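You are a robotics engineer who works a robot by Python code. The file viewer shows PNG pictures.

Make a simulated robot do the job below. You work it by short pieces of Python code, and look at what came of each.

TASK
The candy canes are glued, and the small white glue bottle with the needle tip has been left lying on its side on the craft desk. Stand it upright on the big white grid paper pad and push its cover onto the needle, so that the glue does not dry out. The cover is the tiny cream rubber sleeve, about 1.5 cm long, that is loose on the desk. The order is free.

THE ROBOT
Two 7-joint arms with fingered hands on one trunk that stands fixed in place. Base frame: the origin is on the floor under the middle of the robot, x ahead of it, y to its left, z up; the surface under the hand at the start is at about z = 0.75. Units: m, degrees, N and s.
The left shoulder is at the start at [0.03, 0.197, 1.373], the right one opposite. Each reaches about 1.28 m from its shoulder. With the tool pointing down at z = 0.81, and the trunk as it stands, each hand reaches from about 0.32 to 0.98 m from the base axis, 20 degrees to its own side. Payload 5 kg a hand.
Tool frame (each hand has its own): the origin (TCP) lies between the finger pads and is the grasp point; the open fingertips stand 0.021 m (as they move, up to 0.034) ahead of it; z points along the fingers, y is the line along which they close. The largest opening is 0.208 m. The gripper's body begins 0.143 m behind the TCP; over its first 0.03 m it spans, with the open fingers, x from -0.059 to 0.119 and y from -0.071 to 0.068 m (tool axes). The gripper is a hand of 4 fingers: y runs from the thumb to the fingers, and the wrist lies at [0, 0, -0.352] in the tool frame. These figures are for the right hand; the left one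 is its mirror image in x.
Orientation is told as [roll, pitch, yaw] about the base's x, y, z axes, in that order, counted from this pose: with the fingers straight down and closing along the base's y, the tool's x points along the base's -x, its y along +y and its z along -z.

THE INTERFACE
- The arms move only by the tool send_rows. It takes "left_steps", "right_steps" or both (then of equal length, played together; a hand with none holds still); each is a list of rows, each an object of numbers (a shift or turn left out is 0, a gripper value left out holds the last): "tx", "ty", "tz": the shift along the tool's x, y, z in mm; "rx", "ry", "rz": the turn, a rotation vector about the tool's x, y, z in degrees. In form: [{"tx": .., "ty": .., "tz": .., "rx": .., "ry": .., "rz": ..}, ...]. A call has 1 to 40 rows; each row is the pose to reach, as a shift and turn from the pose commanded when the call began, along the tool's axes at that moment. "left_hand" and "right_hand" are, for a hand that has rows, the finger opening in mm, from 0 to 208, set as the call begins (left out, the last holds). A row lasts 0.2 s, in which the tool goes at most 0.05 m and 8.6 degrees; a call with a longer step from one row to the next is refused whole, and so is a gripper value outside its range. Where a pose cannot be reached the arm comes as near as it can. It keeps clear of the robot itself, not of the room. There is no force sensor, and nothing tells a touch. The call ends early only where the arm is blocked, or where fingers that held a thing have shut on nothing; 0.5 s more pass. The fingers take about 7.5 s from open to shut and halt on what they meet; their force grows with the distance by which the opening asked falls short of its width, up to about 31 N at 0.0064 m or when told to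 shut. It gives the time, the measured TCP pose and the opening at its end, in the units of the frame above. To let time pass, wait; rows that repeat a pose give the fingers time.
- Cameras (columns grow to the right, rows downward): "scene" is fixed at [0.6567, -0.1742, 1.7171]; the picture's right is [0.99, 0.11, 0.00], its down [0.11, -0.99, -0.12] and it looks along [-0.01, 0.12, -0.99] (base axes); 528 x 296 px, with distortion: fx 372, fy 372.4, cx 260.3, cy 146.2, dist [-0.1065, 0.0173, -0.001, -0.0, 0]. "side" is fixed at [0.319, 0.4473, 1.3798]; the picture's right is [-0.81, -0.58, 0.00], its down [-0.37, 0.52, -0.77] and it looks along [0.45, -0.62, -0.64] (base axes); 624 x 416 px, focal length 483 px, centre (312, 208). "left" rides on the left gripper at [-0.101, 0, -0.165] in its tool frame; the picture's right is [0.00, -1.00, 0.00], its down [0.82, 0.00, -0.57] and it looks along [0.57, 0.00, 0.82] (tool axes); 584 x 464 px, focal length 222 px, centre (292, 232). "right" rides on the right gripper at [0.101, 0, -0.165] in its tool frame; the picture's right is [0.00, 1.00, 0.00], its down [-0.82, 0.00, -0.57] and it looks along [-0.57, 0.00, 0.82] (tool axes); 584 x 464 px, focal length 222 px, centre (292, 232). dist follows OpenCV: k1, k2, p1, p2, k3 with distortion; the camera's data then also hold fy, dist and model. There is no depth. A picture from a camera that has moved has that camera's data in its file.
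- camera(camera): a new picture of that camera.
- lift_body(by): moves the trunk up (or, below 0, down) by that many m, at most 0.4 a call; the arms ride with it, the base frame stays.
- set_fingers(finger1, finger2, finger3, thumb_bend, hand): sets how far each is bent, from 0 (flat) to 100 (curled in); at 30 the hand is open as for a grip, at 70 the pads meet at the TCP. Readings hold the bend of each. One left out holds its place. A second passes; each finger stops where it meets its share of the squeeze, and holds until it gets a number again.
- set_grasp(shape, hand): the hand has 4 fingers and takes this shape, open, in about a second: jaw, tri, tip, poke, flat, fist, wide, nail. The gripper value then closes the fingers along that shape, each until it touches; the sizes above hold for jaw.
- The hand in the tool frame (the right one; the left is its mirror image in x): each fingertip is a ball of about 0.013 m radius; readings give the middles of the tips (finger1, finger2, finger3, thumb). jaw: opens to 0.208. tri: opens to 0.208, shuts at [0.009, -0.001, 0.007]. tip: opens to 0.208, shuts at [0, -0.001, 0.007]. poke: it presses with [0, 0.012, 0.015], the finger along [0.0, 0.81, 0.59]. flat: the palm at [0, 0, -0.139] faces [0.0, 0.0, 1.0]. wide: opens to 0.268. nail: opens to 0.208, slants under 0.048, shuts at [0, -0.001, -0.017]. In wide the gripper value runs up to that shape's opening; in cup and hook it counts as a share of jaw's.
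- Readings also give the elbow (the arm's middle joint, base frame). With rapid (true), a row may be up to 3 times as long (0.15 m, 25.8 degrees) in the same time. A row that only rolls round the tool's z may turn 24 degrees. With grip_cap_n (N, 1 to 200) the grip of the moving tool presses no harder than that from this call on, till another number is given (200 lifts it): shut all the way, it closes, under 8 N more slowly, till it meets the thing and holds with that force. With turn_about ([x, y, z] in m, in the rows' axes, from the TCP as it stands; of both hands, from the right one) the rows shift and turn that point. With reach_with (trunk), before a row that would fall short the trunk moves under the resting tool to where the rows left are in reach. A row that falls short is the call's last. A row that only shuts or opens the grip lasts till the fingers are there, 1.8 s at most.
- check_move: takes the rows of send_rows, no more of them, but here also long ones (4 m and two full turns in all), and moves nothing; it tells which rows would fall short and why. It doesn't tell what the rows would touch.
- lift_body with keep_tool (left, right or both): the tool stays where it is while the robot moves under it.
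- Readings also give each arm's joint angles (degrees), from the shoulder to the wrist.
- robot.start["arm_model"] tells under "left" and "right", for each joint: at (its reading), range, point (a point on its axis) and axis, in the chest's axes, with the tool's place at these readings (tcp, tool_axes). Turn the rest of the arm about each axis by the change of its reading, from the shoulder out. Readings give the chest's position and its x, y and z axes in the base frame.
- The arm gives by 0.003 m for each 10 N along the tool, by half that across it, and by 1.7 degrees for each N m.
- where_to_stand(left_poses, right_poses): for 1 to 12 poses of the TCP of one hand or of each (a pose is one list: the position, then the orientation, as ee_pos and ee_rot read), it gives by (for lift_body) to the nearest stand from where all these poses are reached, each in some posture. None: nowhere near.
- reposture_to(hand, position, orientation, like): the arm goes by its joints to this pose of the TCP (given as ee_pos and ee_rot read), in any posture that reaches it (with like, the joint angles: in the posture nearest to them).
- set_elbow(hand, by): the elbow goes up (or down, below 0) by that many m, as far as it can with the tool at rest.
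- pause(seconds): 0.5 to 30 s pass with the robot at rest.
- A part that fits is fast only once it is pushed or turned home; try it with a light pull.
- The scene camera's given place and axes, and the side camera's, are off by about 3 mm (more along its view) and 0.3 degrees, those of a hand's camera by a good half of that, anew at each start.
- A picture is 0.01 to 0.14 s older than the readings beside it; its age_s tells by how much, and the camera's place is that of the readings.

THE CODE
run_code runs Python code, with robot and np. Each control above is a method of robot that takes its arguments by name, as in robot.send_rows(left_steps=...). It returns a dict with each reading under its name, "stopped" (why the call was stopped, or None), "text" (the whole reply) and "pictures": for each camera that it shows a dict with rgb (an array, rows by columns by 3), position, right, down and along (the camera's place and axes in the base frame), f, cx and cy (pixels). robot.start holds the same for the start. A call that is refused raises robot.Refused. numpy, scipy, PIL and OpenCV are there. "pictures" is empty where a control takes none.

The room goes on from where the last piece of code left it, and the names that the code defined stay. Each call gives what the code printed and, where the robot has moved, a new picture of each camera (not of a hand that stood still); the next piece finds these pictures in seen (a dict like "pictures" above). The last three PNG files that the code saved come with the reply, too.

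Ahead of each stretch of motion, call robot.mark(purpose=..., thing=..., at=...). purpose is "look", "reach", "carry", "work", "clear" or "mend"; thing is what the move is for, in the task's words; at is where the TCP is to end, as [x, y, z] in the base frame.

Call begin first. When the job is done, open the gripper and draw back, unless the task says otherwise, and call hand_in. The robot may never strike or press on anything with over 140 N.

Request:
begin()

```text
The code runs in /workdir/runs/start0.
t: 0.0
left_ee_pos: [0.7264, 0.2036, 1.0064]
left_ee_rot: [-0.1, 0.2, 0.0]
left_grip_width: 0.2077
left_shape: jaw
left_bend: [30.0, 30.0, 30.0, 30.0]
left_fingertips: [[-0.0364, 0.1167, 0.0081], [0.0002, 0.117, 0.0081], [0.0375, 0.1169, 0.0082], [0.001, -0.1203, 0.006]]
left_joint angles: [-10.9, 47.1, -16.9, 94.1, -12.1, 40.3, 98.4]
left_elbow: [0.4044, 0.246, 1.6725]
right_ee_pos: [0.6225, -0.4117, 1.0385]
right_ee_rot: [0.0, 0.2, 0.0]
right_grip_width: 0.2079
right_shape: jaw
right_bend: [30.0, 30.0, 30.0, 30.0]
right_fingertips: [[0.0376, 0.1154, 0.0096], [0.0005, 0.116, 0.0087], [-0.0374, 0.1159, 0.0087], [-0.0004, -0.1186, 0.0059]]
right_joint angles: [23.1, 31.3, 6.3, 105.8, -34.6, 41.8, -82.1]
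right_elbow: [0.2941, -0.4287, 1.6967]
trunk travel left (down, up): [-0.225, 0.265]
chest position: [0.0057, -0.0008, 1.3721]
chest axes: [[1.0, 0.0, -0.0042], [0.0, 1.0, 0.0008], [0.0042, -0.0008, 1.0]]
at 0 s; pictures: scene, right, left, side
```

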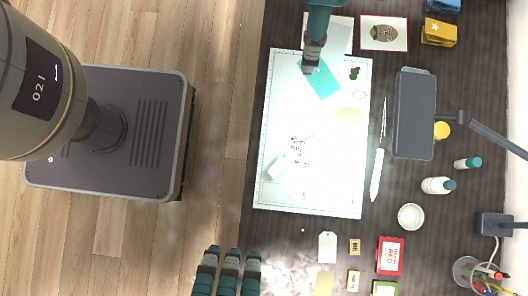

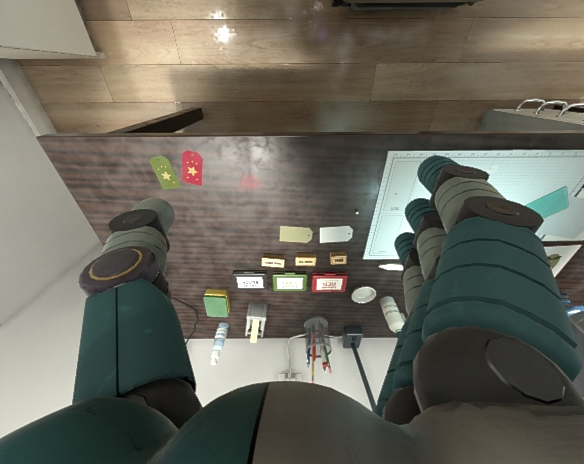

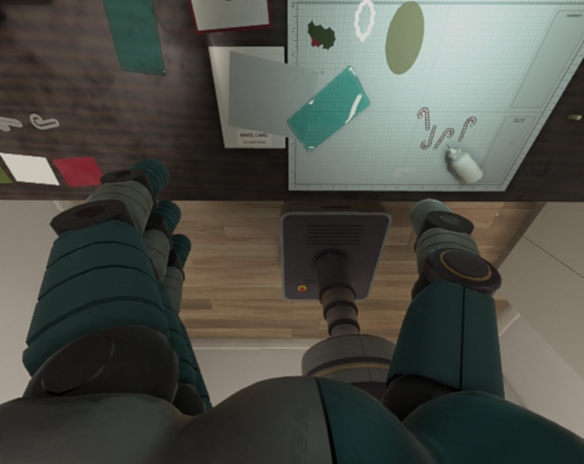

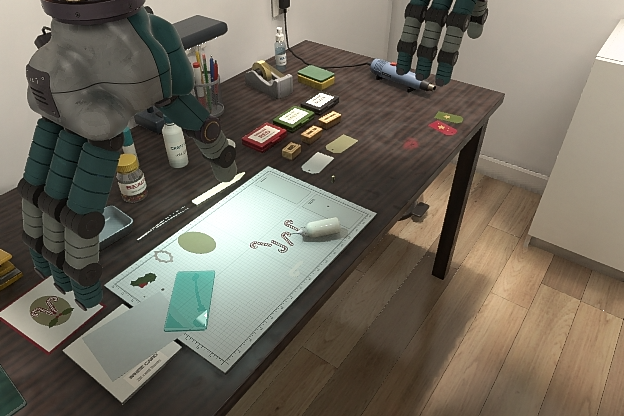

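```python
import numpy as np, cv2, json
from PIL import Image
S=robot.start
print(S.keys())
P=S['pictures']
for k,v in P.items():
    print(k,{a:(b if a!='rgb' else b.shape) for a,b in v.items()})
def crop(p,x0,y0,x1,y1,s,name):
    im=Image.fromarray(p['rgb'][y0:y1,x0:x1]).resize(((x1-x0)*s,(y1-y0)*s),Image.BICUBIC); im.save(name)
crop(P['scene'],250,120,340,250,8,'a.png')
crop(P['side'],270,160,380,260,9,'b.png')
crop(P['left'],410,90,584,200,6,'c.png')
print(S['arm_model'])
```

```text
dict_keys(['stopped', 'text', 't', 'left_ee_pos', 'left_ee_rot', 'left_grip_width', 'left_shape', 'left_bend', 'left_fingertips', 'left_joint angles', 'left_elbow', 'right_ee_pos', 'right_ee_rot', 'right_grip_width', 'right_shape', 'right_bend', 'right_fingertips', 'right_joint angles', 'right_elbow', 'trunk travel left (down, up)', 'chest position', 'chest axes', 'pictures', 'arm_model'])
scene {'position': array([ 0.6567, -0.1742,  1.7171]), 'right': array([0.9935, 0.1139, 0.    ]), 'down': array([ 0.113 , -0.9862, -0.121 ]), 'along': array([-0.0138,  0.1202, -0.9927]), 'f': 372.0, 'cx': 260.3, 'cy': 146.2, 'fy': 372.4, 'dist': array([-0.1065,  0.0173, -0.001 , -0.    ,  0.    ]), 'model': 'radial', 'age_s': 0.114, 'rgb': (296, 528, 3)}
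right {'position': array([ 0.5195, -0.4108,  1.2026]), 'right': array([0.0041, 1.    , 0.0016]), 'down': array([ 0.8213, -0.0043,  0.5704]), 'along': array([ 0.5704, -0.0012, -0.8213]), 'f': 222.0, 'cx': 292.0, 'cy': 232.0, 'age_s': 0.111, 'rgb': (464, 584, 3)}
left {'position': array([0.827 , 0.2035, 1.1703]), 'right': array([ 0.0052, -1.    , -0.0011]), 'down': array([-0.8202, -0.0049,  0.5721]), 'along': array([-0.5721, -0.0021, -0.8202]), 'f': 222.0, 'cx': 292.0, 'cy': 232.0, 'age_s': 0.093, 'rgb': (464, 584, 3)}
side {'position': array([0.319 , 0.4473, 1.3798]), 'right': array([-0.8112, -0.5847,  0.    ]), 'down': array([-0.3739,  0.5188, -0.7688]), 'along': array([ 0.4495, -0.6237, -0.6395]), 'f': 482.8, 'cx': 312.0, 'cy': 208.0, 'age_s': 0.097, 'rgb': (416, 624, 3)}
{'left': {'at': [-10.86, 47.1, -16.88, 94.08, -12.07, 40.25, 98.44], 'range': [[-129.0, 129.0], [-84.0, 118.0], [-147.0, 147.0], [2.0, 147.0], [-164.0, 164.0], [-115.0, 115.0], [-172.0, 172.0]], 'point': [[0.0249, 0.1368, -0.1655], [0.0242, 0.198, 0.0017], [0.127, 0.213, 0.1007], [0.397, 0.2441, 0.301], [0.521, 0.2348, 0.2213], [0.7147, 0.2061, -0.0064], [0.7152, 0.2061, -0.0764]], 'axis': [[-0.004, 0.3437, 0.9391], [0.1899, 0.9223, -0.3367], [-0.7165, -0.1043, -0.6898], [-0.0132, 0.9906, -0.1361], [-0.6448, 0.0956, 0.7584], [0.1469, 0.9892, 0.0002], [-0.0074, 0.0009, 1.0]], 'slides': [False, False, False, False, False, False, False], 'tcp': [0.7173, 0.2058, -0.3586], 'tool_axes': [[-1.0, 0.0001, -0.0074], [0.0001, 1.0, -0.0009], [0.0074, -0.0009, -1.0]]}, 'right': {'at': [23.15, 31.29, 6.31, 105.8, -34.59, 41.84, -82.09], 'range': [[-129.0, 129.0], [-84.0, 118.0], [-147.0, 147.0], [2.0, 147.0], [-164.0, 164.0], [-115.0, 115.0], [-172.0, 172.0]], 'point': [[0.0249, -0.1348, -0.1653], [0.0242, -0.1957,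 0.002], [0.0923, -0.2652, 0.1075], [0.2868, -0.4292, 0.3295], [0.4103, -0.4369, 0.2488], [0.6103, -0.4095, 0.0265], [0.6108, -0.4096, -0.0435]], 'axis': [[0.004, 0.3421, -0.9397], [0.3917, 0.864, 0.3162], [0.4745, -0.4842, 0.7352], [0.3028, 0.8739, 0.3802], [0.6662, 0.0912, -0.7402], [-0.1377, 0.9905, -0.0019], [0.0074, -0.0009, -1.0]], 'slides': [False, False, False, False, False, False, False], 'tcp': [0.6129, -0.4098, -0.3256], 'tool_axes': [[-1.0, -0.0001, -0.0074], [-0.0001, 1.0, -0.0009], [0.0074, -0.0009, -1.0]]}}
at 0 s; pictures: a.png, b.png, c.png
```

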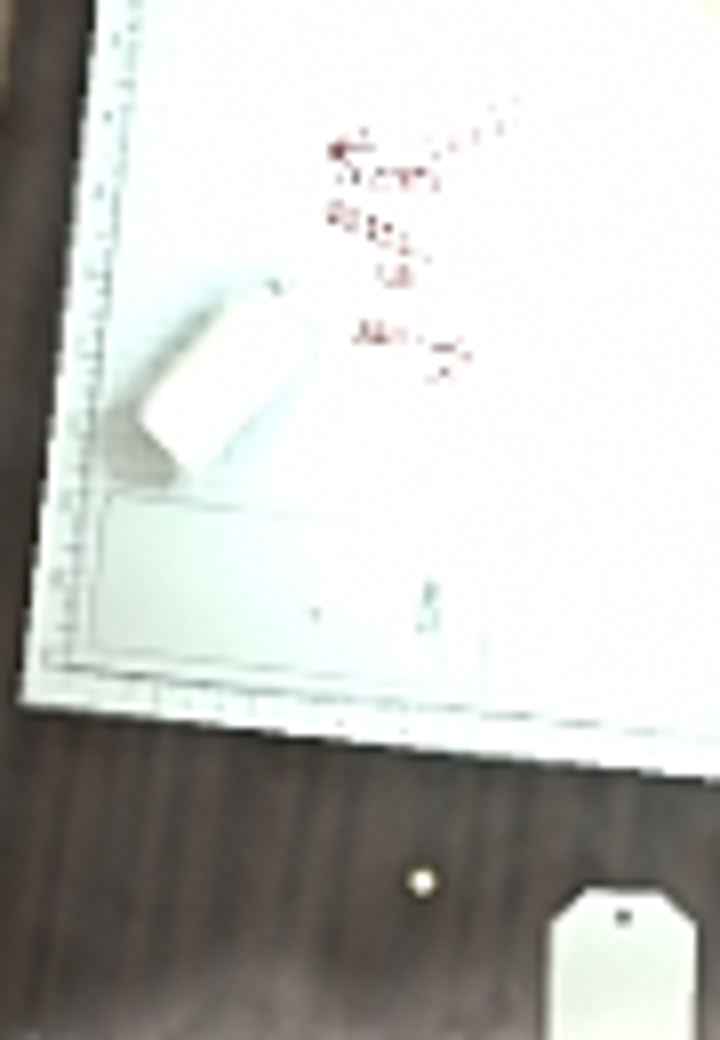

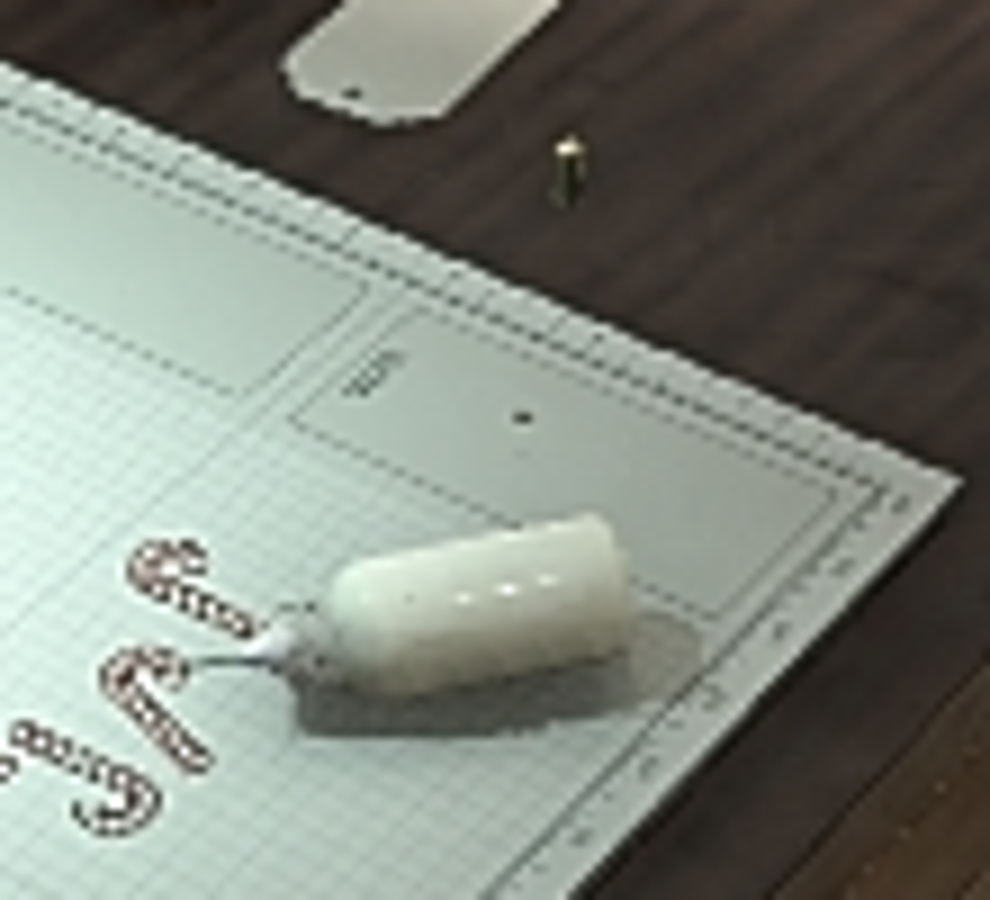

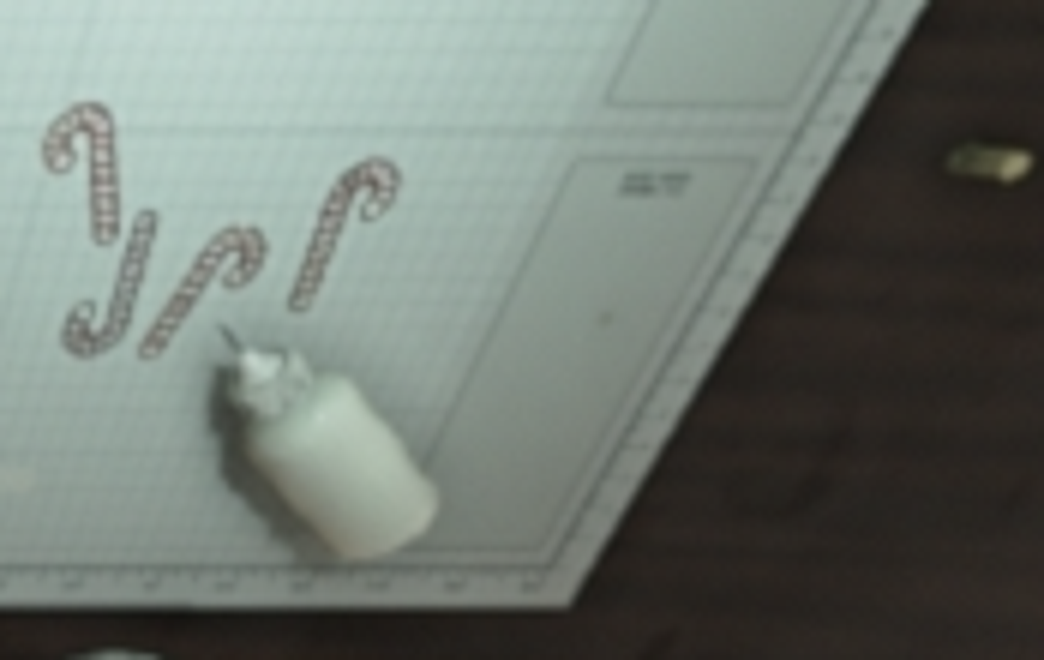

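```python
from scipy.spatial.transform import Rotation as Rot
def ray(p,u,v):
    fx=p['f']; fy=p.get('fy',fx)
    if 'dist' in p:
        K=np.array([[fx,0,p['cx']],[0,fy,p['cy']],[0,0,1]])
        x,y=cv2.undistortPoints(np.array([[[u,v]]],float),K,np.array(p['dist'],float))[0,0]
    else: x,y=(u-p['cx'])/fx,(v-p['cy'])/fy
    d=np.array(p['along'])+x*np.array(p['right'])+y*np.array(p['down'])
    return np.array(p['position'],float),d/np.linalg.norm(d)
def proj(p,X):
    d=np.array(X)-p['position']; z=d@p['along']; x=d@p['right']/z; y=d@p['down']/z
    if 'dist' in p:
        k1,k2,p1,p2,k3=p['dist']; r=x*x+y*y; q=1+k1*r+k2*r*r+k3*r**3
        x,y=x*q+2*p1*x*y+p2*(r+2*x*x), y*q+p1*(r+2*y*y)+2*p2*x*y
    return np.array([p['cx']+p['f']*x,p['cy']+p.get('fy',p['f'])*y])
def onz(p,u,v,z):
    o,d=ray(p,u,v); return o+d*(z-o[2])/d[2]
def tri(obs):
    A=np.zeros((3,3));b=np.zeros(3)
    for p,u,v in obs:
        o,d=ray(p,u,v); M=np.eye(3)-np.outer(d,d); A+=M;b+=M@o
    X=np.linalg.solve(A,b)
    return X,[np.round(proj(p,X)-[u,v],2) for p,u,v in obs]
np.set_printoptions(precision=4,suppress=True)
def sc(u,v): return (P['scene'],250+u/8-.5,120+v/8-.5)
def sd(u,v): return (P['side'],270+u/9-.5,160+v/9-.5)
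def lf(u,v): return (P['left'],410+u/6-.5,90+v/6-.5)
print('pad corner',tri([sc(20,703),sd(963,482),lf(572,607)]))
print('cover top',tri([sc(422,881),sd(569,148),lf(1020,162)]))
print('cover bottom',tri([sd(566,202),lf(957,160)]))
print('needle tip',tri([sd(192,663),lf(219,325)]))
print('needle base',tri([sd(250,659),lf(243,352)]))
print('dot',tri([sc(316,613),sd(522,417),lf(605,318)]))
crop(P['right'],330,140,450,260,8,'a.png')
```

```text
pad corner (array([ 0.642 , -0.2181,  0.7613]), [array([0.59, 0.65]), array([-0.33, -0.21]), array([-1.47,  1.08])])
cover top (array([ 0.7745, -0.2584,  0.7707]), [array([0.8 , 0.59]), array([-0.57,  0.23]), array([-1.54,  2.11])])
cover bottom (array([ 0.7756, -0.2619,  0.7525]), [array([-0.01,  0.07]), array([0.13, 0.02])])
needle tip (array([ 0.7348, -0.0613,  0.7725]), [array([-0.41,  0.58]), array([0.83, 0.24])])
needle base (array([ 0.7271, -0.0716,  0.7707]), [array([-0.18,  0.29]), array([0.41, 0.12])])
dot (array([ 0.7327, -0.1787,  0.7613]), [array([0.67, 0.5 ]), array([-0.39,  0.2 ]), array([-0.91,  1.46])])
at 0 s; pictures: a.png
```

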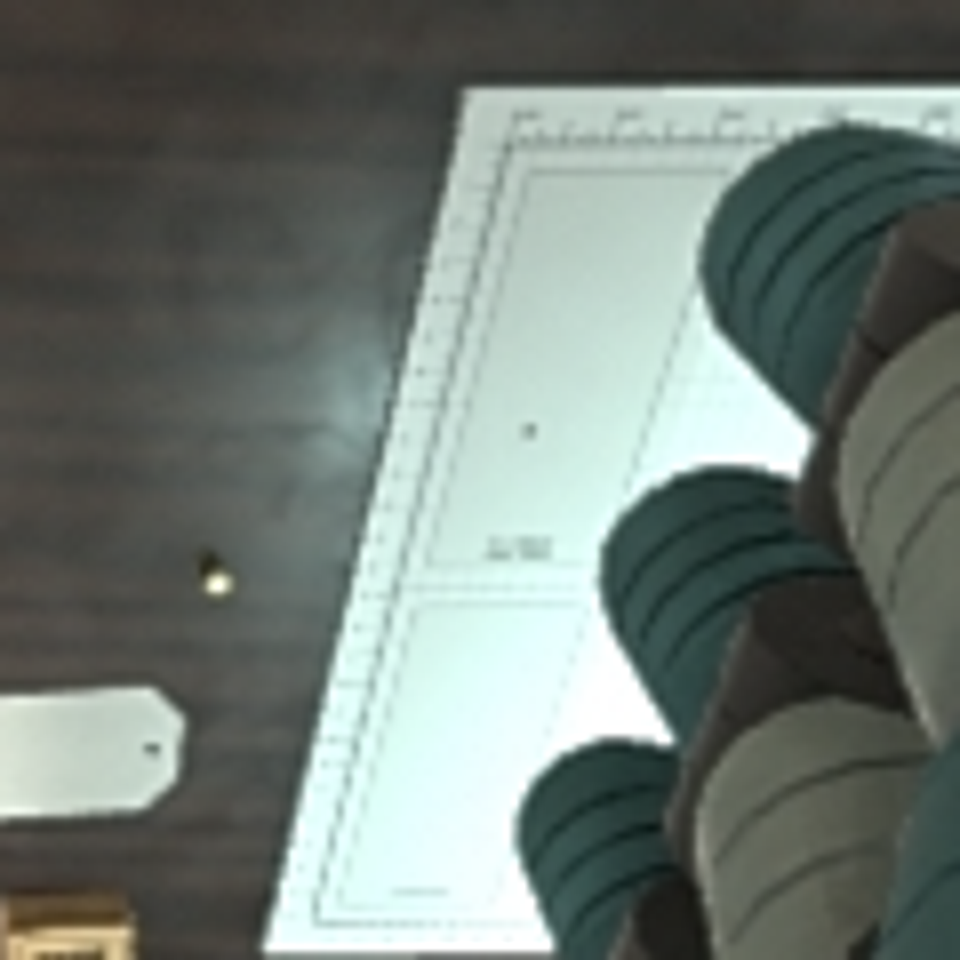

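```python
def snap(cam,n=6):
    ims=[];
    for i in range(n):
        r=robot.camera(camera=cam); p=r['pictures'][cam]; ims.append(p['rgb'].astype(float))
    p=dict(p); p['f32']=np.mean(ims,0); p['rgb']=np.clip(p['f32']+.5,0,255).astype(np.uint8); p['sd']=np.std(ims,0).mean(); p['read']={k:v for k,v in r.items() if k not in('pictures','text')}
    return p
P0={c:snap(c) for c in ['scene','side','left','right']}
for c in P0: print(c,P0[c]['sd'],P0[c]['position'],P0[c]['read'].get('t'))
crop(P0['scene'],230,0,500,296,4,'a.png')
crop(P0['side'],90,110,400,390,4,'b.png')
crop(P0['left'],270,0,584,210,4,'c.png')
```

```text
scene 0.7847562457360937 [ 0.6567 -0.1742  1.7171] None
side 0.6716944690324665 [0.319  0.4473 1.3798] None
left 2.0184888172495175 [0.827  0.2035 1.1703] None
right 5.853489366896638 [ 0.5195 -0.4108  1.2026] None
at 0 s; pictures: a.png, b.png, c.png
```

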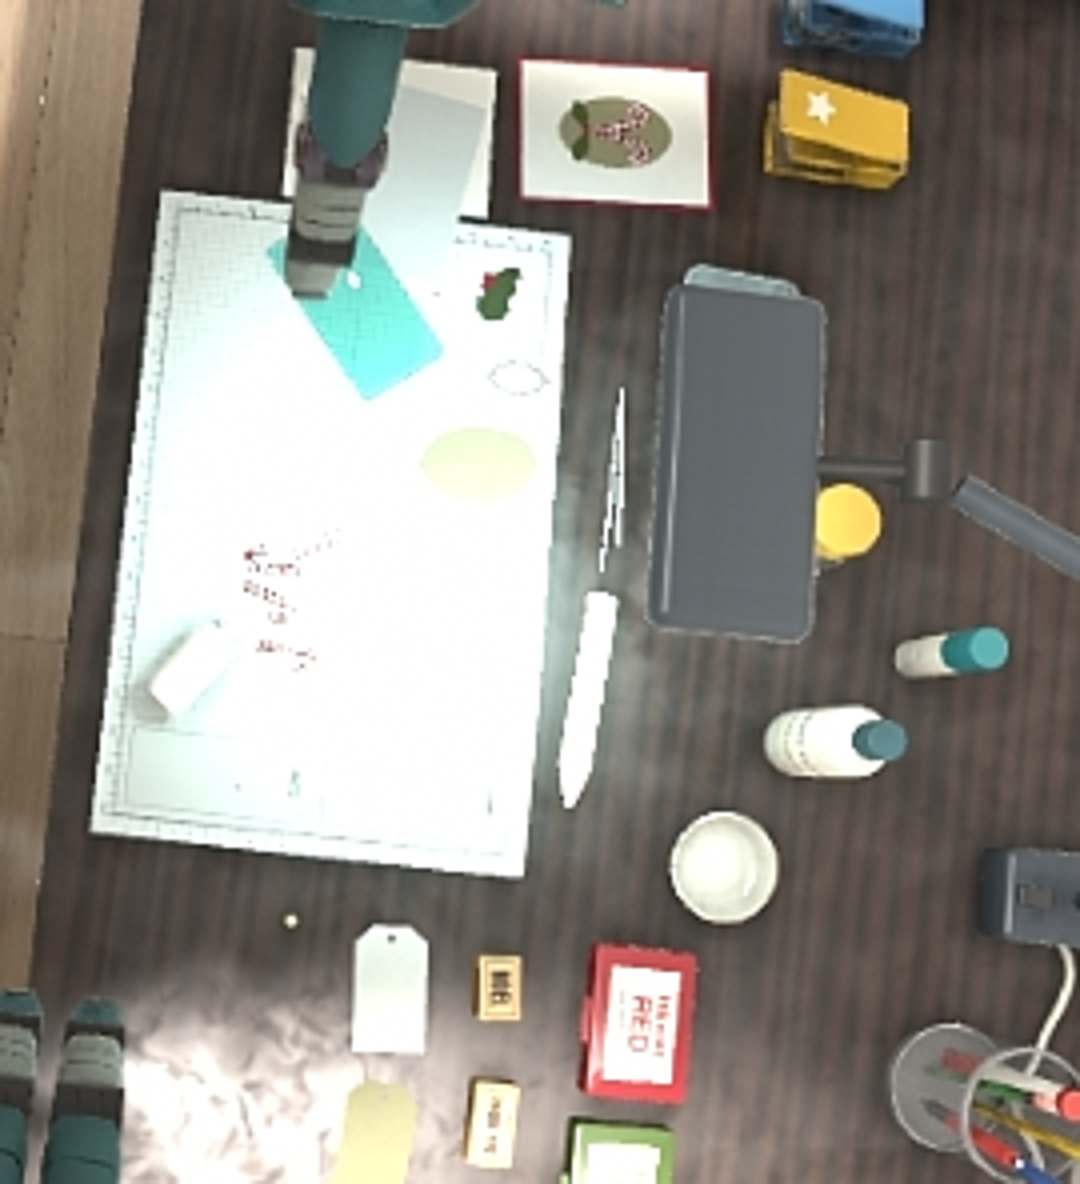

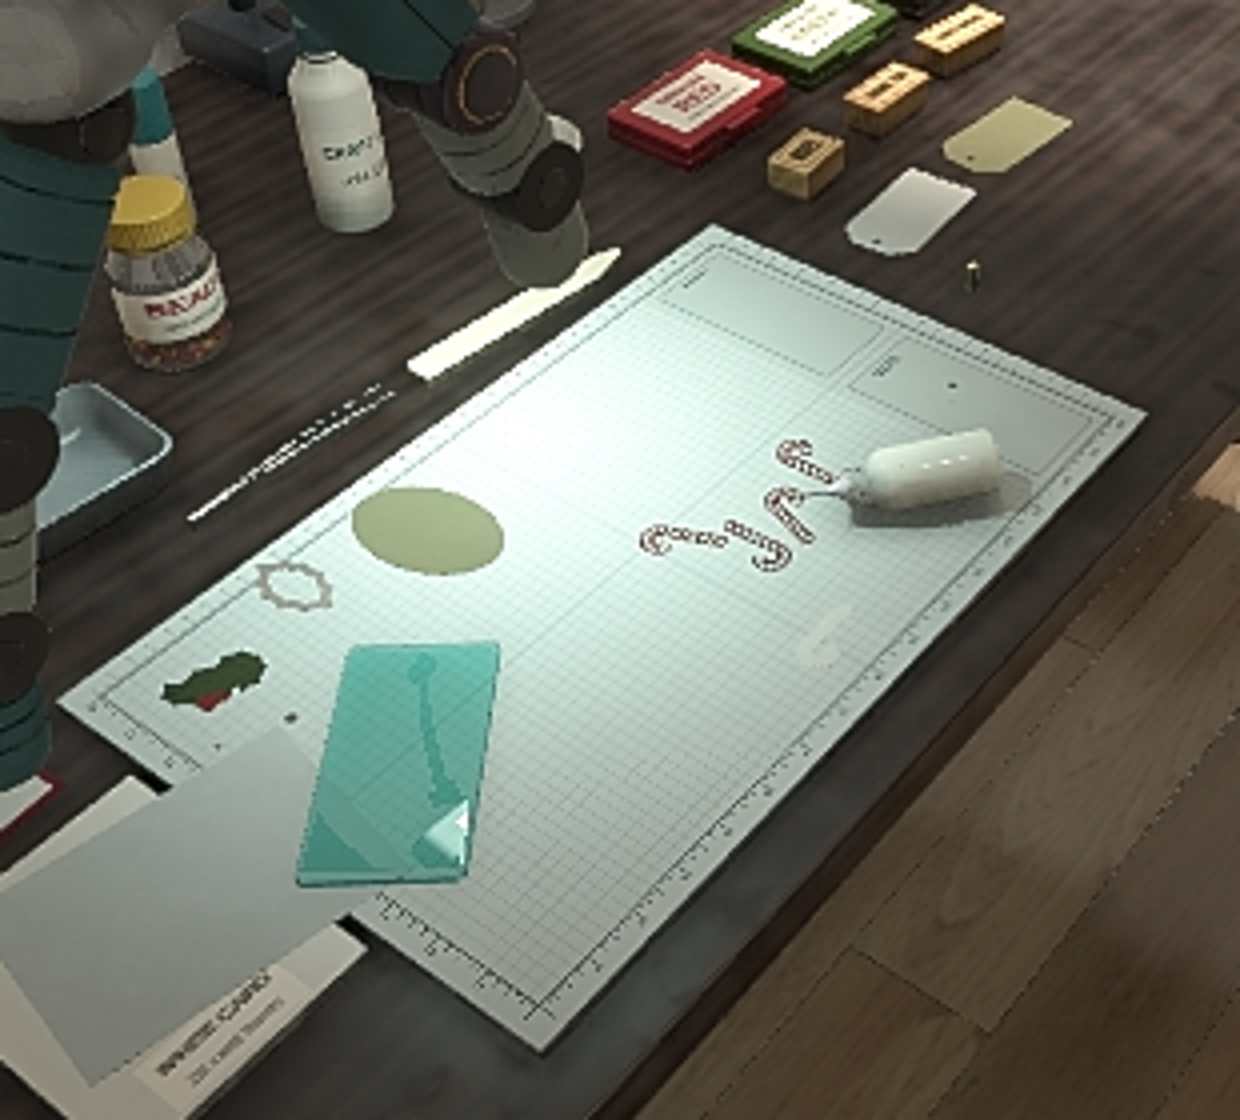

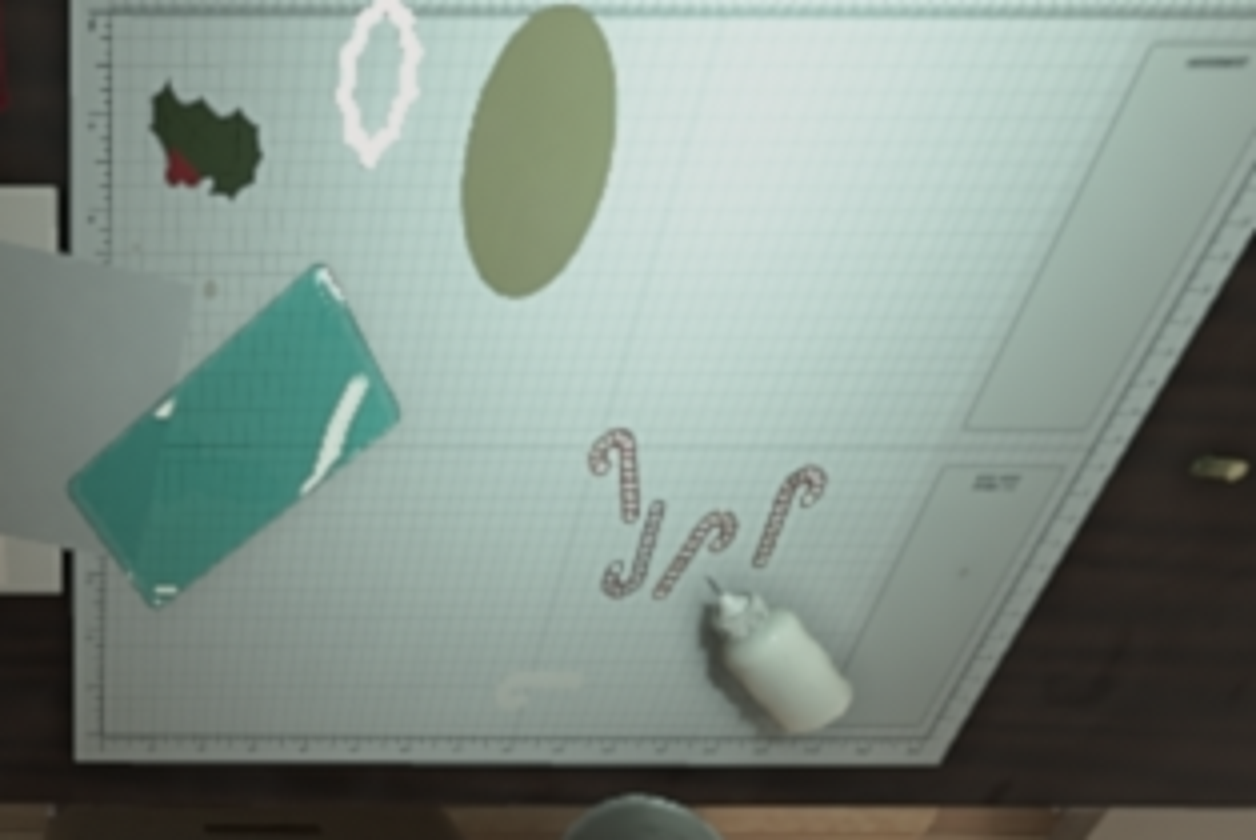

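```python
P0['right']=snap('right',20); P0['left']=snap('left',12)
crop(P0['right'],260,130,584,300,4,'a.png')
crop(P0['side'],280,205,355,250,16,'b.png')
crop(P0['left'],435,135,495,192,16,'c.png')
```

```text
at 0 s; pictures: a.png, b.png, c.png
```

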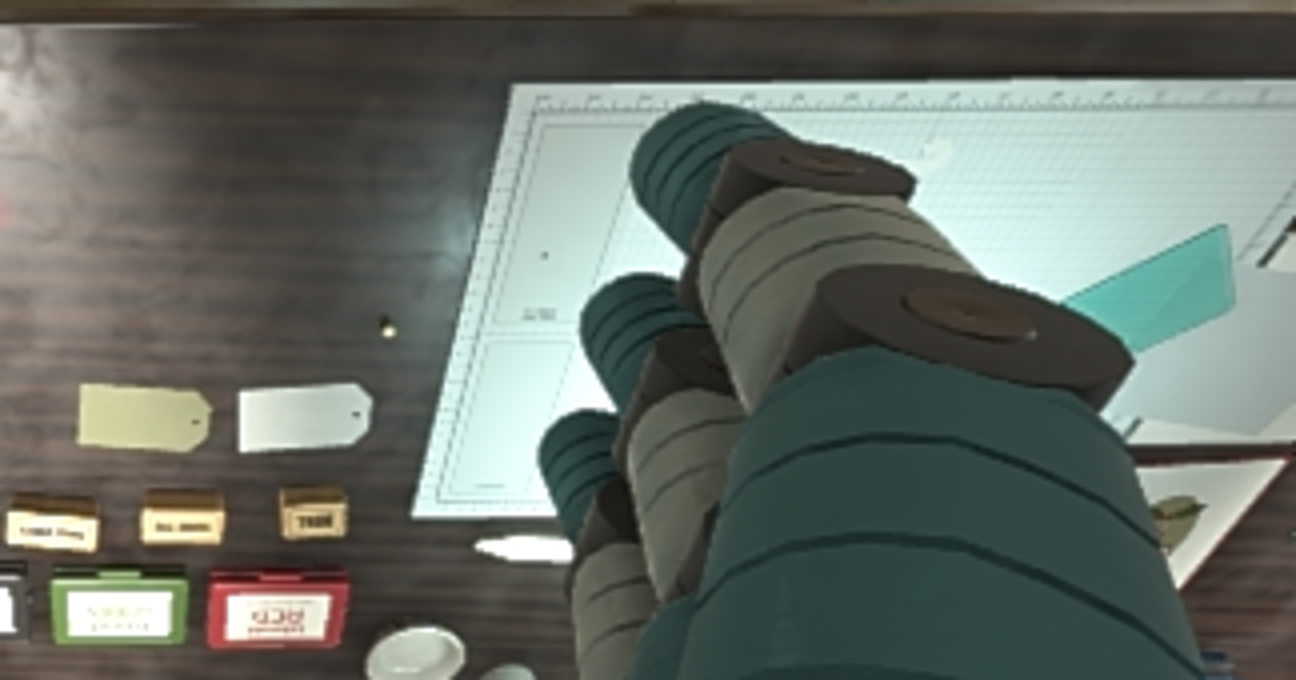

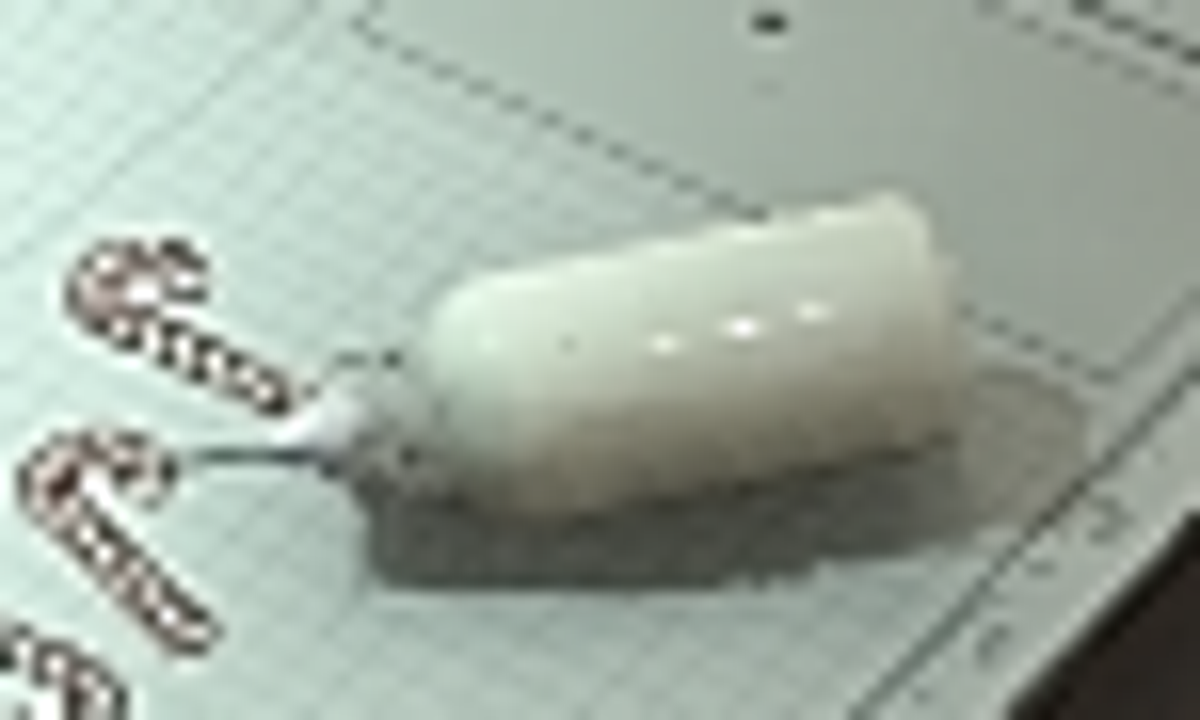

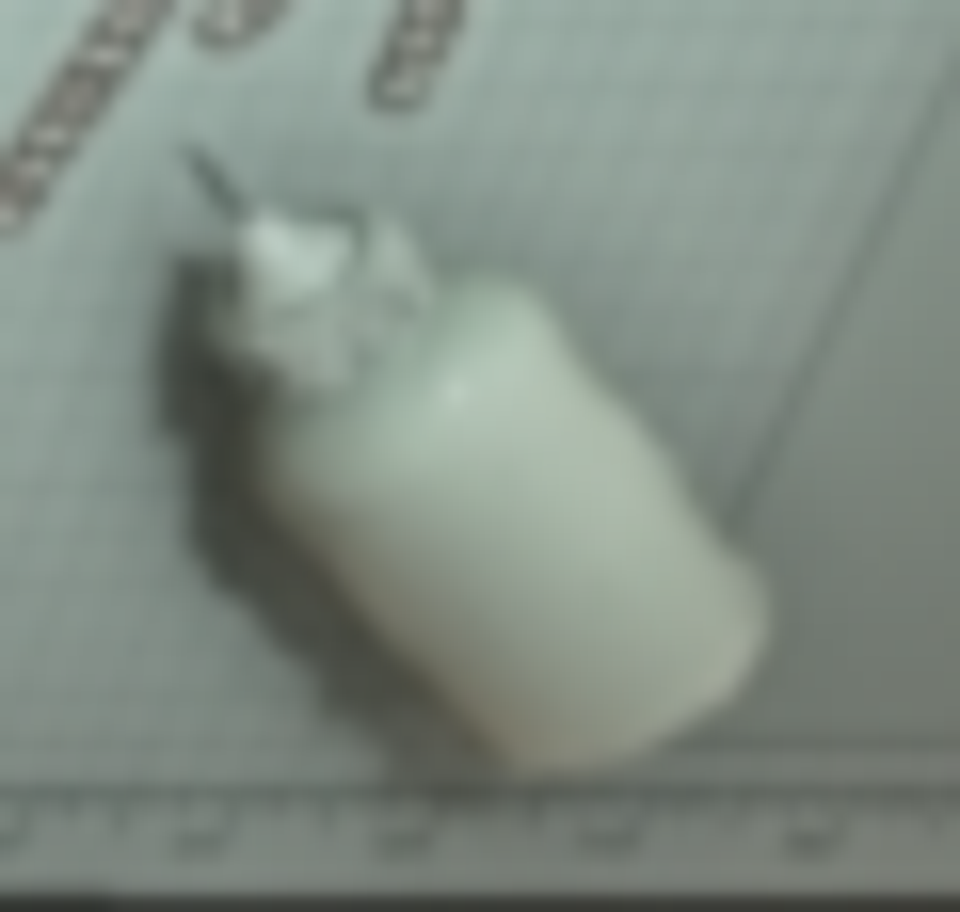

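```python
from scipy.optimize import least_squares
from scipy.ndimage import map_coordinates
def gray(p): return p['f32'].mean(2) if 'f32' in p else p['rgb'].astype(float).mean(2)
def edge_pts(p,a,b,n=30,w=2.5):
    g=gray(p); a=np.array(a,float);b=np.array(b,float); t=(b-a)/np.linalg.norm(b-a); nn=np.array([-t[1],t[0]]); out=[]
    s=np.arange(-w,w+.01,.1)
    for k in np.linspace(0,1,n):
        c=a+(b-a)*k; q=c[None]+s[:,None]*nn
        v=map_coordinates(g,[q[:,1]-.5,q[:,0]-.5],order=1)
        d=np.abs(np.gradient(v)); d=np.clip(d-.4*d.max(),0,None)
        out.append(c+nn*(s@d)/d.sum())
    return np.array(out)
def fitline(q):
    for i in range(3):
        m=q.mean(0); nn=np.linalg.svd(q-m)[2][1]; r=(q-m)@nn; q=q[np.abs(r)<max(.15,2*r.std())]
    return nn,m@nn
def corner(p,c,a,b,L=25):
    c=np.array(c,float); ls=[]
    for e in (a,b):
        t=np.array(e,float)-c; l=np.linalg.norm(t); t/=l
        ls.append(fitline(edge_pts(p,c+t*3,c+t*min(L,l-2))))
    return np.linalg.solve([ls[0][0],ls[1][0]],[ls[0][1],ls[1][1]])
fs=lambda u,v:(230+u/4,v/4); fd=lambda u,v:(90+u/4,110+v/4); fl=lambda u,v:(270+u/4,v/4); fr=lambda u,v:(260+u/4,130+v/4)
O={} # point -> {view:uv}
def add(n,c,uv): O.setdefault(n,{})[c]=np.array(uv,float)
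A,B,C,D=fs(90,831),fs(524,877),fs(571,236),fs(162,191)
for n,c,a,b in [('A',A,B,D),('B',B,A,C),('C',C,B,D),('D',D,A,C)]: add(n,'scene',corner(P0['scene'],c,a,b))
A,B,C,D=fd(1149,413),fd(713,224),fd(56,702),fd(541,1054)
for n,c,a,b in [('A',A,B,D),('B',B,A,C),('C',C,B,D),('D',D,A,C)]: add(n,'side',corner(P0['side'],c,a,b))
add('A','left',corner(P0['left'],fl(941,764),fl(1256,228),fl(76,760)))
add('D','left',corner(P0['left'],fl(76,760),fl(72,595),fl(941,764)))
add('A','right',corner(P0['right'],fr(512,84),fr(412,518),fr(1296,78)))
add('B','right',corner(P0['right'],fr(412,518),fr(512,84),fr(555,517)))
def blob(p,uv,r=2.5,dark=True):
    g=gray(p); u,v=uv
    for i in range(3):
        ys,xs=np.mgrid[int(v-r-1):int(v+r+2),int(u-r-1):int(u+r+2)]; m=np.hypot(xs+.5-u,ys+.5-v)<=r
        q=g[ys,xs]; q=-q if dark else q; w=np.clip(q-np.median(q[m]),0,None)*m; w=np.clip(w-.25*w.max(),0,None)
        u,v=((xs+.5)*w).sum()/w.sum(),((ys+.5)*w).sum()/w.sum()
    return np.array([u,v])
for c,uv in [('scene',fs(238,787)),('side',fd(952,385)),('left',fl(963,572)),('right',fr(545,255))]: add('dot',c,blob(P0[c],uv))
for c,uv in [('scene',fs(436,294)),('side',fd(291,717)),('left',fl(210,290))]: add('dot2',c,blob(P0[c],uv))
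for c,uv in [('scene',fs(391,938)),('side',fd(877,241)),('right',fr(356,414))]: add('hole',c,blob(P0[c],uv,1.6))
for c,uv in [('side',fd(971,158)),('right',fr(196,422))]: add('hole2',c,blob(P0[c],uv,1.6))
for c,uv in [('scene',fs(352,1051)),('side',fd(976,194)),('right',fr(239,391))]: add('t1',c,uv)
for c,uv in [('scene',fs(425,1053)),('side',fd(912,168)),('right',fr(239,453))]: add('t2',c,uv)
for c,uv in [('side',fd(1073,123)),('right',fr(80,383))]: add('t3',c,uv)
for c,uv in [('side',fd(1014,96)),('right',fr(78,444))]: add('t4',c,uv)
print(O)
def adj(p,x):
    q=dict(p); Rm=np.array([p['right'],p['down'],p['along']]).T
    u,_,vt=np.linalg.svd(Rm); Rm=u@vt
    q['position']=p['position']+Rm@x[:3]*1e-3; R2=Rm@Rot.from_rotvec(x[3:],degrees=True).as_matrix()
    q['right'],q['down'],q['along']=R2.T; return q
cams=['scene','side','left','right']
sig={'scene':[3,3,5,.3,.3,.3],'side':[3,3,5,.3,.3,.3],'left':[1.6,1.6,2.5,.17,.17,.17],'right':[1.6,1.6,2.5,.17,.17,.17]}
V={c:(c,P0[c]) for c in cams}
plane={'A':0,'B':0,'C':0,'D':0,'dot':0,'dot2':0,'hole':1,'hole2':1,'t1':1,'t2':1,'t3':1,'t4':1}
def bundle(verbose=True):
    names=list(O); X0=np.array([tri([(V[c][1],*uv) for c,uv in O[n].items()])[0] if len(O[n])>1 else onz(V[list(O[n])[0]][1],*list(O[n].values())[0],.755) for n in names])
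    hv=[v for v in V if V[v][0] in('left','right')]
    def unpack(x):
        cx={c:x[6*i:6*i+6] for i,c in enumerate(cams)}; k=24
        vx={v:x[k+6*i:k+6*i+6] for i,v in enumerate(hv)}; k+=6*len(hv)
        return cx,vx,x[k:k+2]*1e-3,x[k+2:].reshape(-1,3)*1e-3
    def f(x):
        cx,vx,zz,X=unpack(x); Q={v:adj(V[v][1],cx[V[v][0]]+vx.get(v,0)) for v in V}
        r=[cx[c]/sig[c] for c in cams]+[vx[v]/[.2,.2,.2,.04,.04,.04] for v in hv]
        for n,Xn in zip(names,X):
            for c,uv in O[n].items(): r.append((proj(Q[c],Xn)-uv)/(.4 if n[0]=='t' else .2))
            if n in plane: r.append([(Xn[2]-zz[plane[n]])/1e-4])
        return np.concatenate(r)
    s=least_squares(f,np.r_[np.zeros(24+6*len(hv)),755,752,X0.ravel()*1e3],loss='soft_l1',f_scale=1.5)
    cx,vx,zz,X=unpack(s.x); Q={v:adj(V[v][1],cx[V[v][0]]+vx.get(v,0)) for v in V}
    if verbose:
        print(cx,vx,zz,s.cost)
        for n,Xn in zip(names,X): print(n,Xn,{c:np.round(proj(Q[c],Xn)-uv,2) for c,uv in O[n].items()})
    return cx,zz,dict(zip(names,X)),Q
CX,ZZ,XP,Q=bundle()
```

```text
{'A': {'scene': array([252.4922, 207.8871]), 'side': array([377.2318, 213.5457]), 'left': array([504.5525, 191.2735]), 'right': array([388.5174, 150.9961])}, 'B': {'scene': array([360.8342, 219.711 ]), 'side': array([268.1159, 166.0762]), 'right': array([362.8703, 259.4376])}, 'C': {'scene': array([372.7119,  59.1085]), 'side': array([103.6825, 285.331 ])}, 'D': {'scene': array([270.3728,  47.4922]), 'side': array([225.1113, 372.9691]), 'left': array([288.5624, 190.4016])}, 'dot': {'scene': array([289.5   , 196.7985]), 'side': array([328.115, 206.5  ]), 'left': array([511.0224, 143.0861]), 'right': array([396.2424, 193.873 ])}, 'dot2': {'scene': array([339.1825,  73.5   ]), 'side': array([162.7164, 289.5478]), 'left':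 array([322.3948,  72.5993])}, 'hole': {'scene': array([327.941 , 234.5085]), 'side': array([309.1704, 170.5   ]), 'right': array([349.0583, 233.5264])}, 'hole2': {'side': array([332.672, 149.5  ]), 'right': array([308.9511, 235.5   ])}, 't1': {'scene': array([318.  , 262.75]), 'side': array([334. , 158.5]), 'right': array([319.75, 227.75])}, 't2': {'scene': array([336.25, 263.25]), 'side': array([318., 152.]), 'right': array([319.75, 243.25])}, 't3': {'side': array([358.25, 140.75]), 'right': array([280.  , 225.75])}, 't4': {'side': array([343.5, 134. ]), 'right': array([279.5, 241. ])}}
{'scene': array([-0.4577,  0.7216, -5.4663, -0.1087, -0.0674,  0.1806]), 'side': array([ 2.7365,  1.3966,  1.7149,  0.0172, -0.0741, -0.0332]), 'left': array([-0.2925,  0.1967,  1.1375, -0.0176, -0.136 ,  0.0492]), 'right': array([ 0.2863,  1.169 ,  1.1506, -0.0471, -0.0085,  0.0498])} {'left': array([-0.0045,  0.0031,  0.007 , -0.001 , -0.0067,  0.0027]), 'right': array([ 0.0044,  0.0164,  0.007 , -0.0026, -0.0005,  0.0027])} [0.7566 0.751 ] 10.581220434724854
A [ 0.6398 -0.2218  0.7566] {'scene': array([-0.02,  0.08]), 'side': array([0.01, 0.01]), 'left': array([-0.03, -0.05]), 'right': array([ 0.03, -0.01])}
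B [ 0.9215 -0.2219  0.7566] {'scene': array([-0.  , -0.01]), 'side': array([-0.06, -0.12]), 'right': array([ 0.  , -0.13])}
C [0.9205 0.2112 0.7566] {'scene': array([-0.09, -0.05]), 'side': array([-0.03, -0.09])}
D [0.6396 0.211  0.7566] {'scene': array([ 0.12, -0.04]), 'side': array([-0.01,  0.07]), 'left': array([0.12, 0.04])}
dot [ 0.7314 -0.1828  0.7566] {'scene': array([-0.04, -0.03]), 'side': array([-0.08, -0.02]), 'left': array([-0.  ,  0.13]), 'right': array([-0.06,  0.11])}
dot2 [0.8319 0.1591 0.7566] {'scene': array([0.03, 0.01]), 'side': array([0.16, 0.07]), 'left': array([-0.07, -0.09])}
hole [ 0.841  -0.2687  0.751 ] {'scene': array([-0.  ,  0.01]), 'side': array([ 0.11, -0.12]), 'right': array([0.15, 0.09])}
hole2 [ 0.846  -0.3693  0.751 ] {'side': array([-0.12,  0.27]), 'right': array([-0.19, -0.05])}
t1 [ 0.823  -0.3427  0.751 ] {'scene': array([ 0.15, -0.11]), 'side': array([ 0.33, -0.47]), 'right': array([0.25, 0.02])}
t2 [ 0.8695 -0.3403  0.751 ] {'scene': array([-0.13,  0.27]), 'side': array([-0.61,  0.03]), 'right': array([-0.03, -0.4 ])}
t3 [ 0.8172 -0.4399  0.751 ] {'side': array([ 0.27, -0.04]), 'right': array([0.15, 0.25])}
t4 [ 0.8632 -0.4436  0.751 ] {'side': array([-0.01,  0.32]), 'right': array([-0.13,  0.1 ])}
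at 0 s; pictures: none, as the robot has not moved
```

```python
sd=lambda u,v:(Q['side'],280+u/16,205+v/16); lf=lambda u,v:(Q['left'],435+u/16,135+v/16)
nt=tri([sd(178,458),lf(185,147)]);print('tip',nt)
print('nbase',tri([sd(277,447),lf(245,215)]))
print('cover top',tri([(Q['scene'],250+422/8,120+881/8),(Q['side'],270+569/9,160+148/9),(Q['left'],410+1020/6,90+162/6),(Q['right'],330+217/8,140+581/8)]))
print('cover bot',tri([(Q['side'],270+566/9,160+202/9),(Q['left'],410+957/6,90+160/6),(Q['right'],330+209/8,140+561/8)]))
# silhouettes
sil=[sd(520,265),sd(700,229),sd(850,198),sd(600,515),sd(750,478),sd(900,450),lf(570,345),lf(650,450),lf(715,545),lf(300,535),lf(390,635),lf(480,735),
     (Q['scene'],250+160/8,120+385/8),(Q['scene'],250+210/8,120+320/8),(Q['scene'],250+220/8,120+448/8),(Q['scene'],250+270/8,120+392/8)]
def fb(x):
    c=np.array([x[0],-.11,ZZ[0]+x[2]]); a=np.array([np.cos(x[1]),np.sin(x[1]),0]); r=[]
    for s in sil:
        o,d=ray(*s); n=np.cross(d,a); n/=np.linalg.norm(n); r.append(abs((c-o)@n)-x[2])
    r+=list(np.cross(nt[0]-c,a))
    return np.array(r)*1e3
s=least_squares(fb,[.70,.95,.016]); print(s.x,np.degrees(s.x[1]),s.fun)
bc=np.array([s.x[0],-.11,ZZ[0]+s.x[2]]); ba=np.array([np.cos(s.x[1]),np.sin(s.x[1]),0]); br=s.x[2]
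print('tip along',(nt[0]-bc)@ba)
def overlay(p,x0,y0,x1,y1,s,curves,name,gain=1.,gam=1.):
    a=np.clip(255*(p['rgb'][y0:y1,x0:x1]/255.*gain)**gam,0,255).astype(np.uint8)
    im=np.array(Image.fromarray(a).resize(((x1-x0)*s,(y1-y0)*s),Image.BICUBIC))
    for cv in curves:
        q=np.array([(proj(p,X)-[x0,y0])*s for X in cv])
        if len(q)==1: cv2.drawMarker(im,tuple(int(k) for k in q[0].round()),(255,0,0),cv2.MARKER_CROSS,10,1)
        else: cv2.polylines(im,[q.round().astype(np.int32)],False,(255,0,0),1)
    if name: Image.fromarray(im).save(name)
    return im
def circ(c,a,r):
    a=np.array(a,float); e=np.cross(a,[.3,.2,.9]); e/=np.linalg.norm(e); g=np.cross(a,e)
    return [c+r*(e*np.cos(t)+g*np.sin(t)) for t in np.linspace(0,2*np.pi,40)]
cs=[circ(bc+ba*t,ba,r) for t,r in [(-.034,br),(.018,br),(.027,.01),(.038,.01),(.048,.002)]]+[[bc+ba*.048,bc+ba*.061]]
overlay(Q['side'],280,205,355,250,14,cs,'a.png');overlay(Q['left'],435,135,495,192,14,cs,'b.png');overlay(Q['scene'],258,140,300,190,16,cs,'c.png',1,3)
```

```text
tip (array([ 0.7323, -0.0617,  0.7709]), [array([-0.42,  0.57]), array([0.81, 0.23])])
nbase (array([ 0.7251, -0.0714,  0.7697]), [array([-0.29,  0.41]), array([0.58, 0.16])])
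cover top (array([ 0.7735, -0.2635,  0.7653]), [array([0.11, 0.19]), array([-0.07,  0.26]), array([-0.4 ,  0.57]), array([0.01, 0.3 ])])
cover bot (array([ 0.7733, -0.2622,  0.7511]), [array([-0.15, -0.13]), array([ 0.33, -0.22]), array([ 0.07, -0.35])])
[0.6941 0.9117 0.0146] 52.23746486197337 [ 0.795   0.9078  1.1182  0.3221 -0.4391 -0.1723 -0.3993 -0.7468 -1.5678
  0.0825 -0.0509 -0.1887 -1.6481  1.3015  0.1199 -0.7698  0.2377 -0.1841
  0.6694]
tip along 0.061615869387177766
at 0 s; pictures: a.png, b.png, c.png
```

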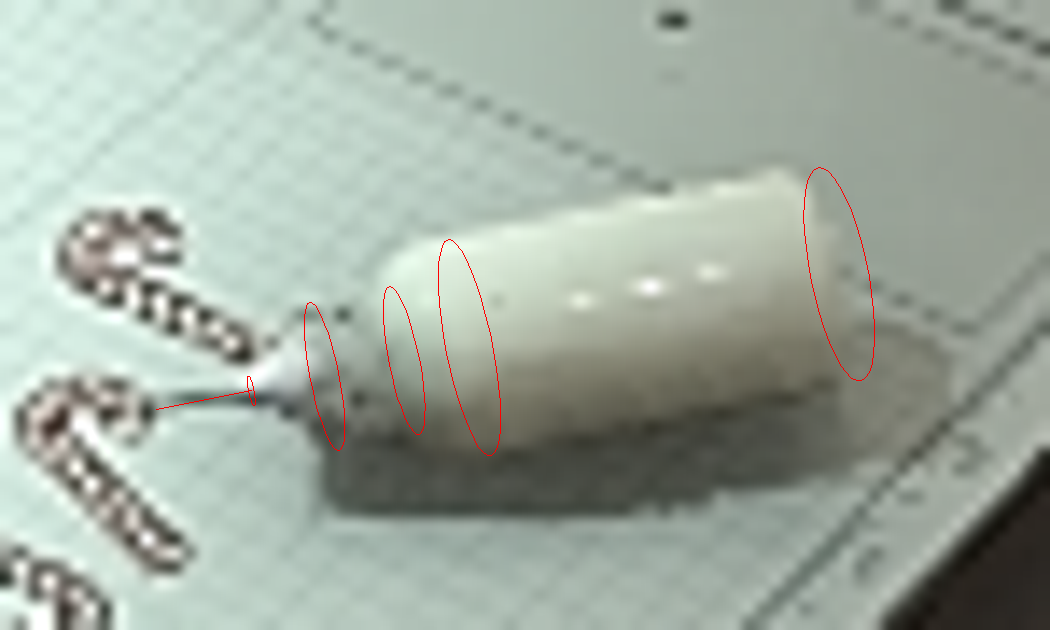

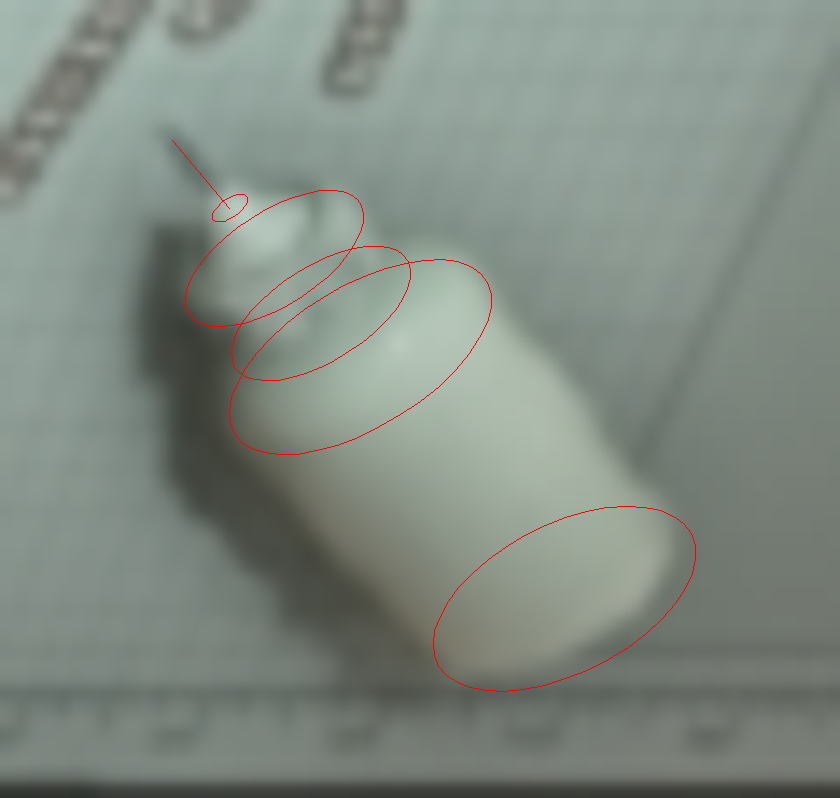

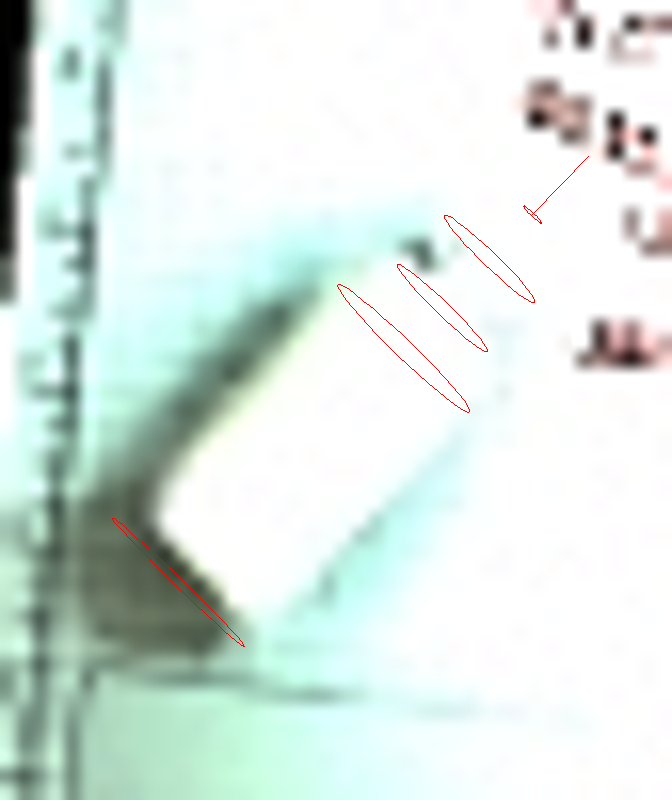

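```python
crop(P0['side'],120,0,260,190,6,'a.png')
crop(P0['side'],380,0,500,100,9,'b.png')
overlay(P0['side'],15,220,125,320,9,[],'c.png',1.3,.7)
```

```text
at 0 s; pictures: a.png, b.png, c.png
```

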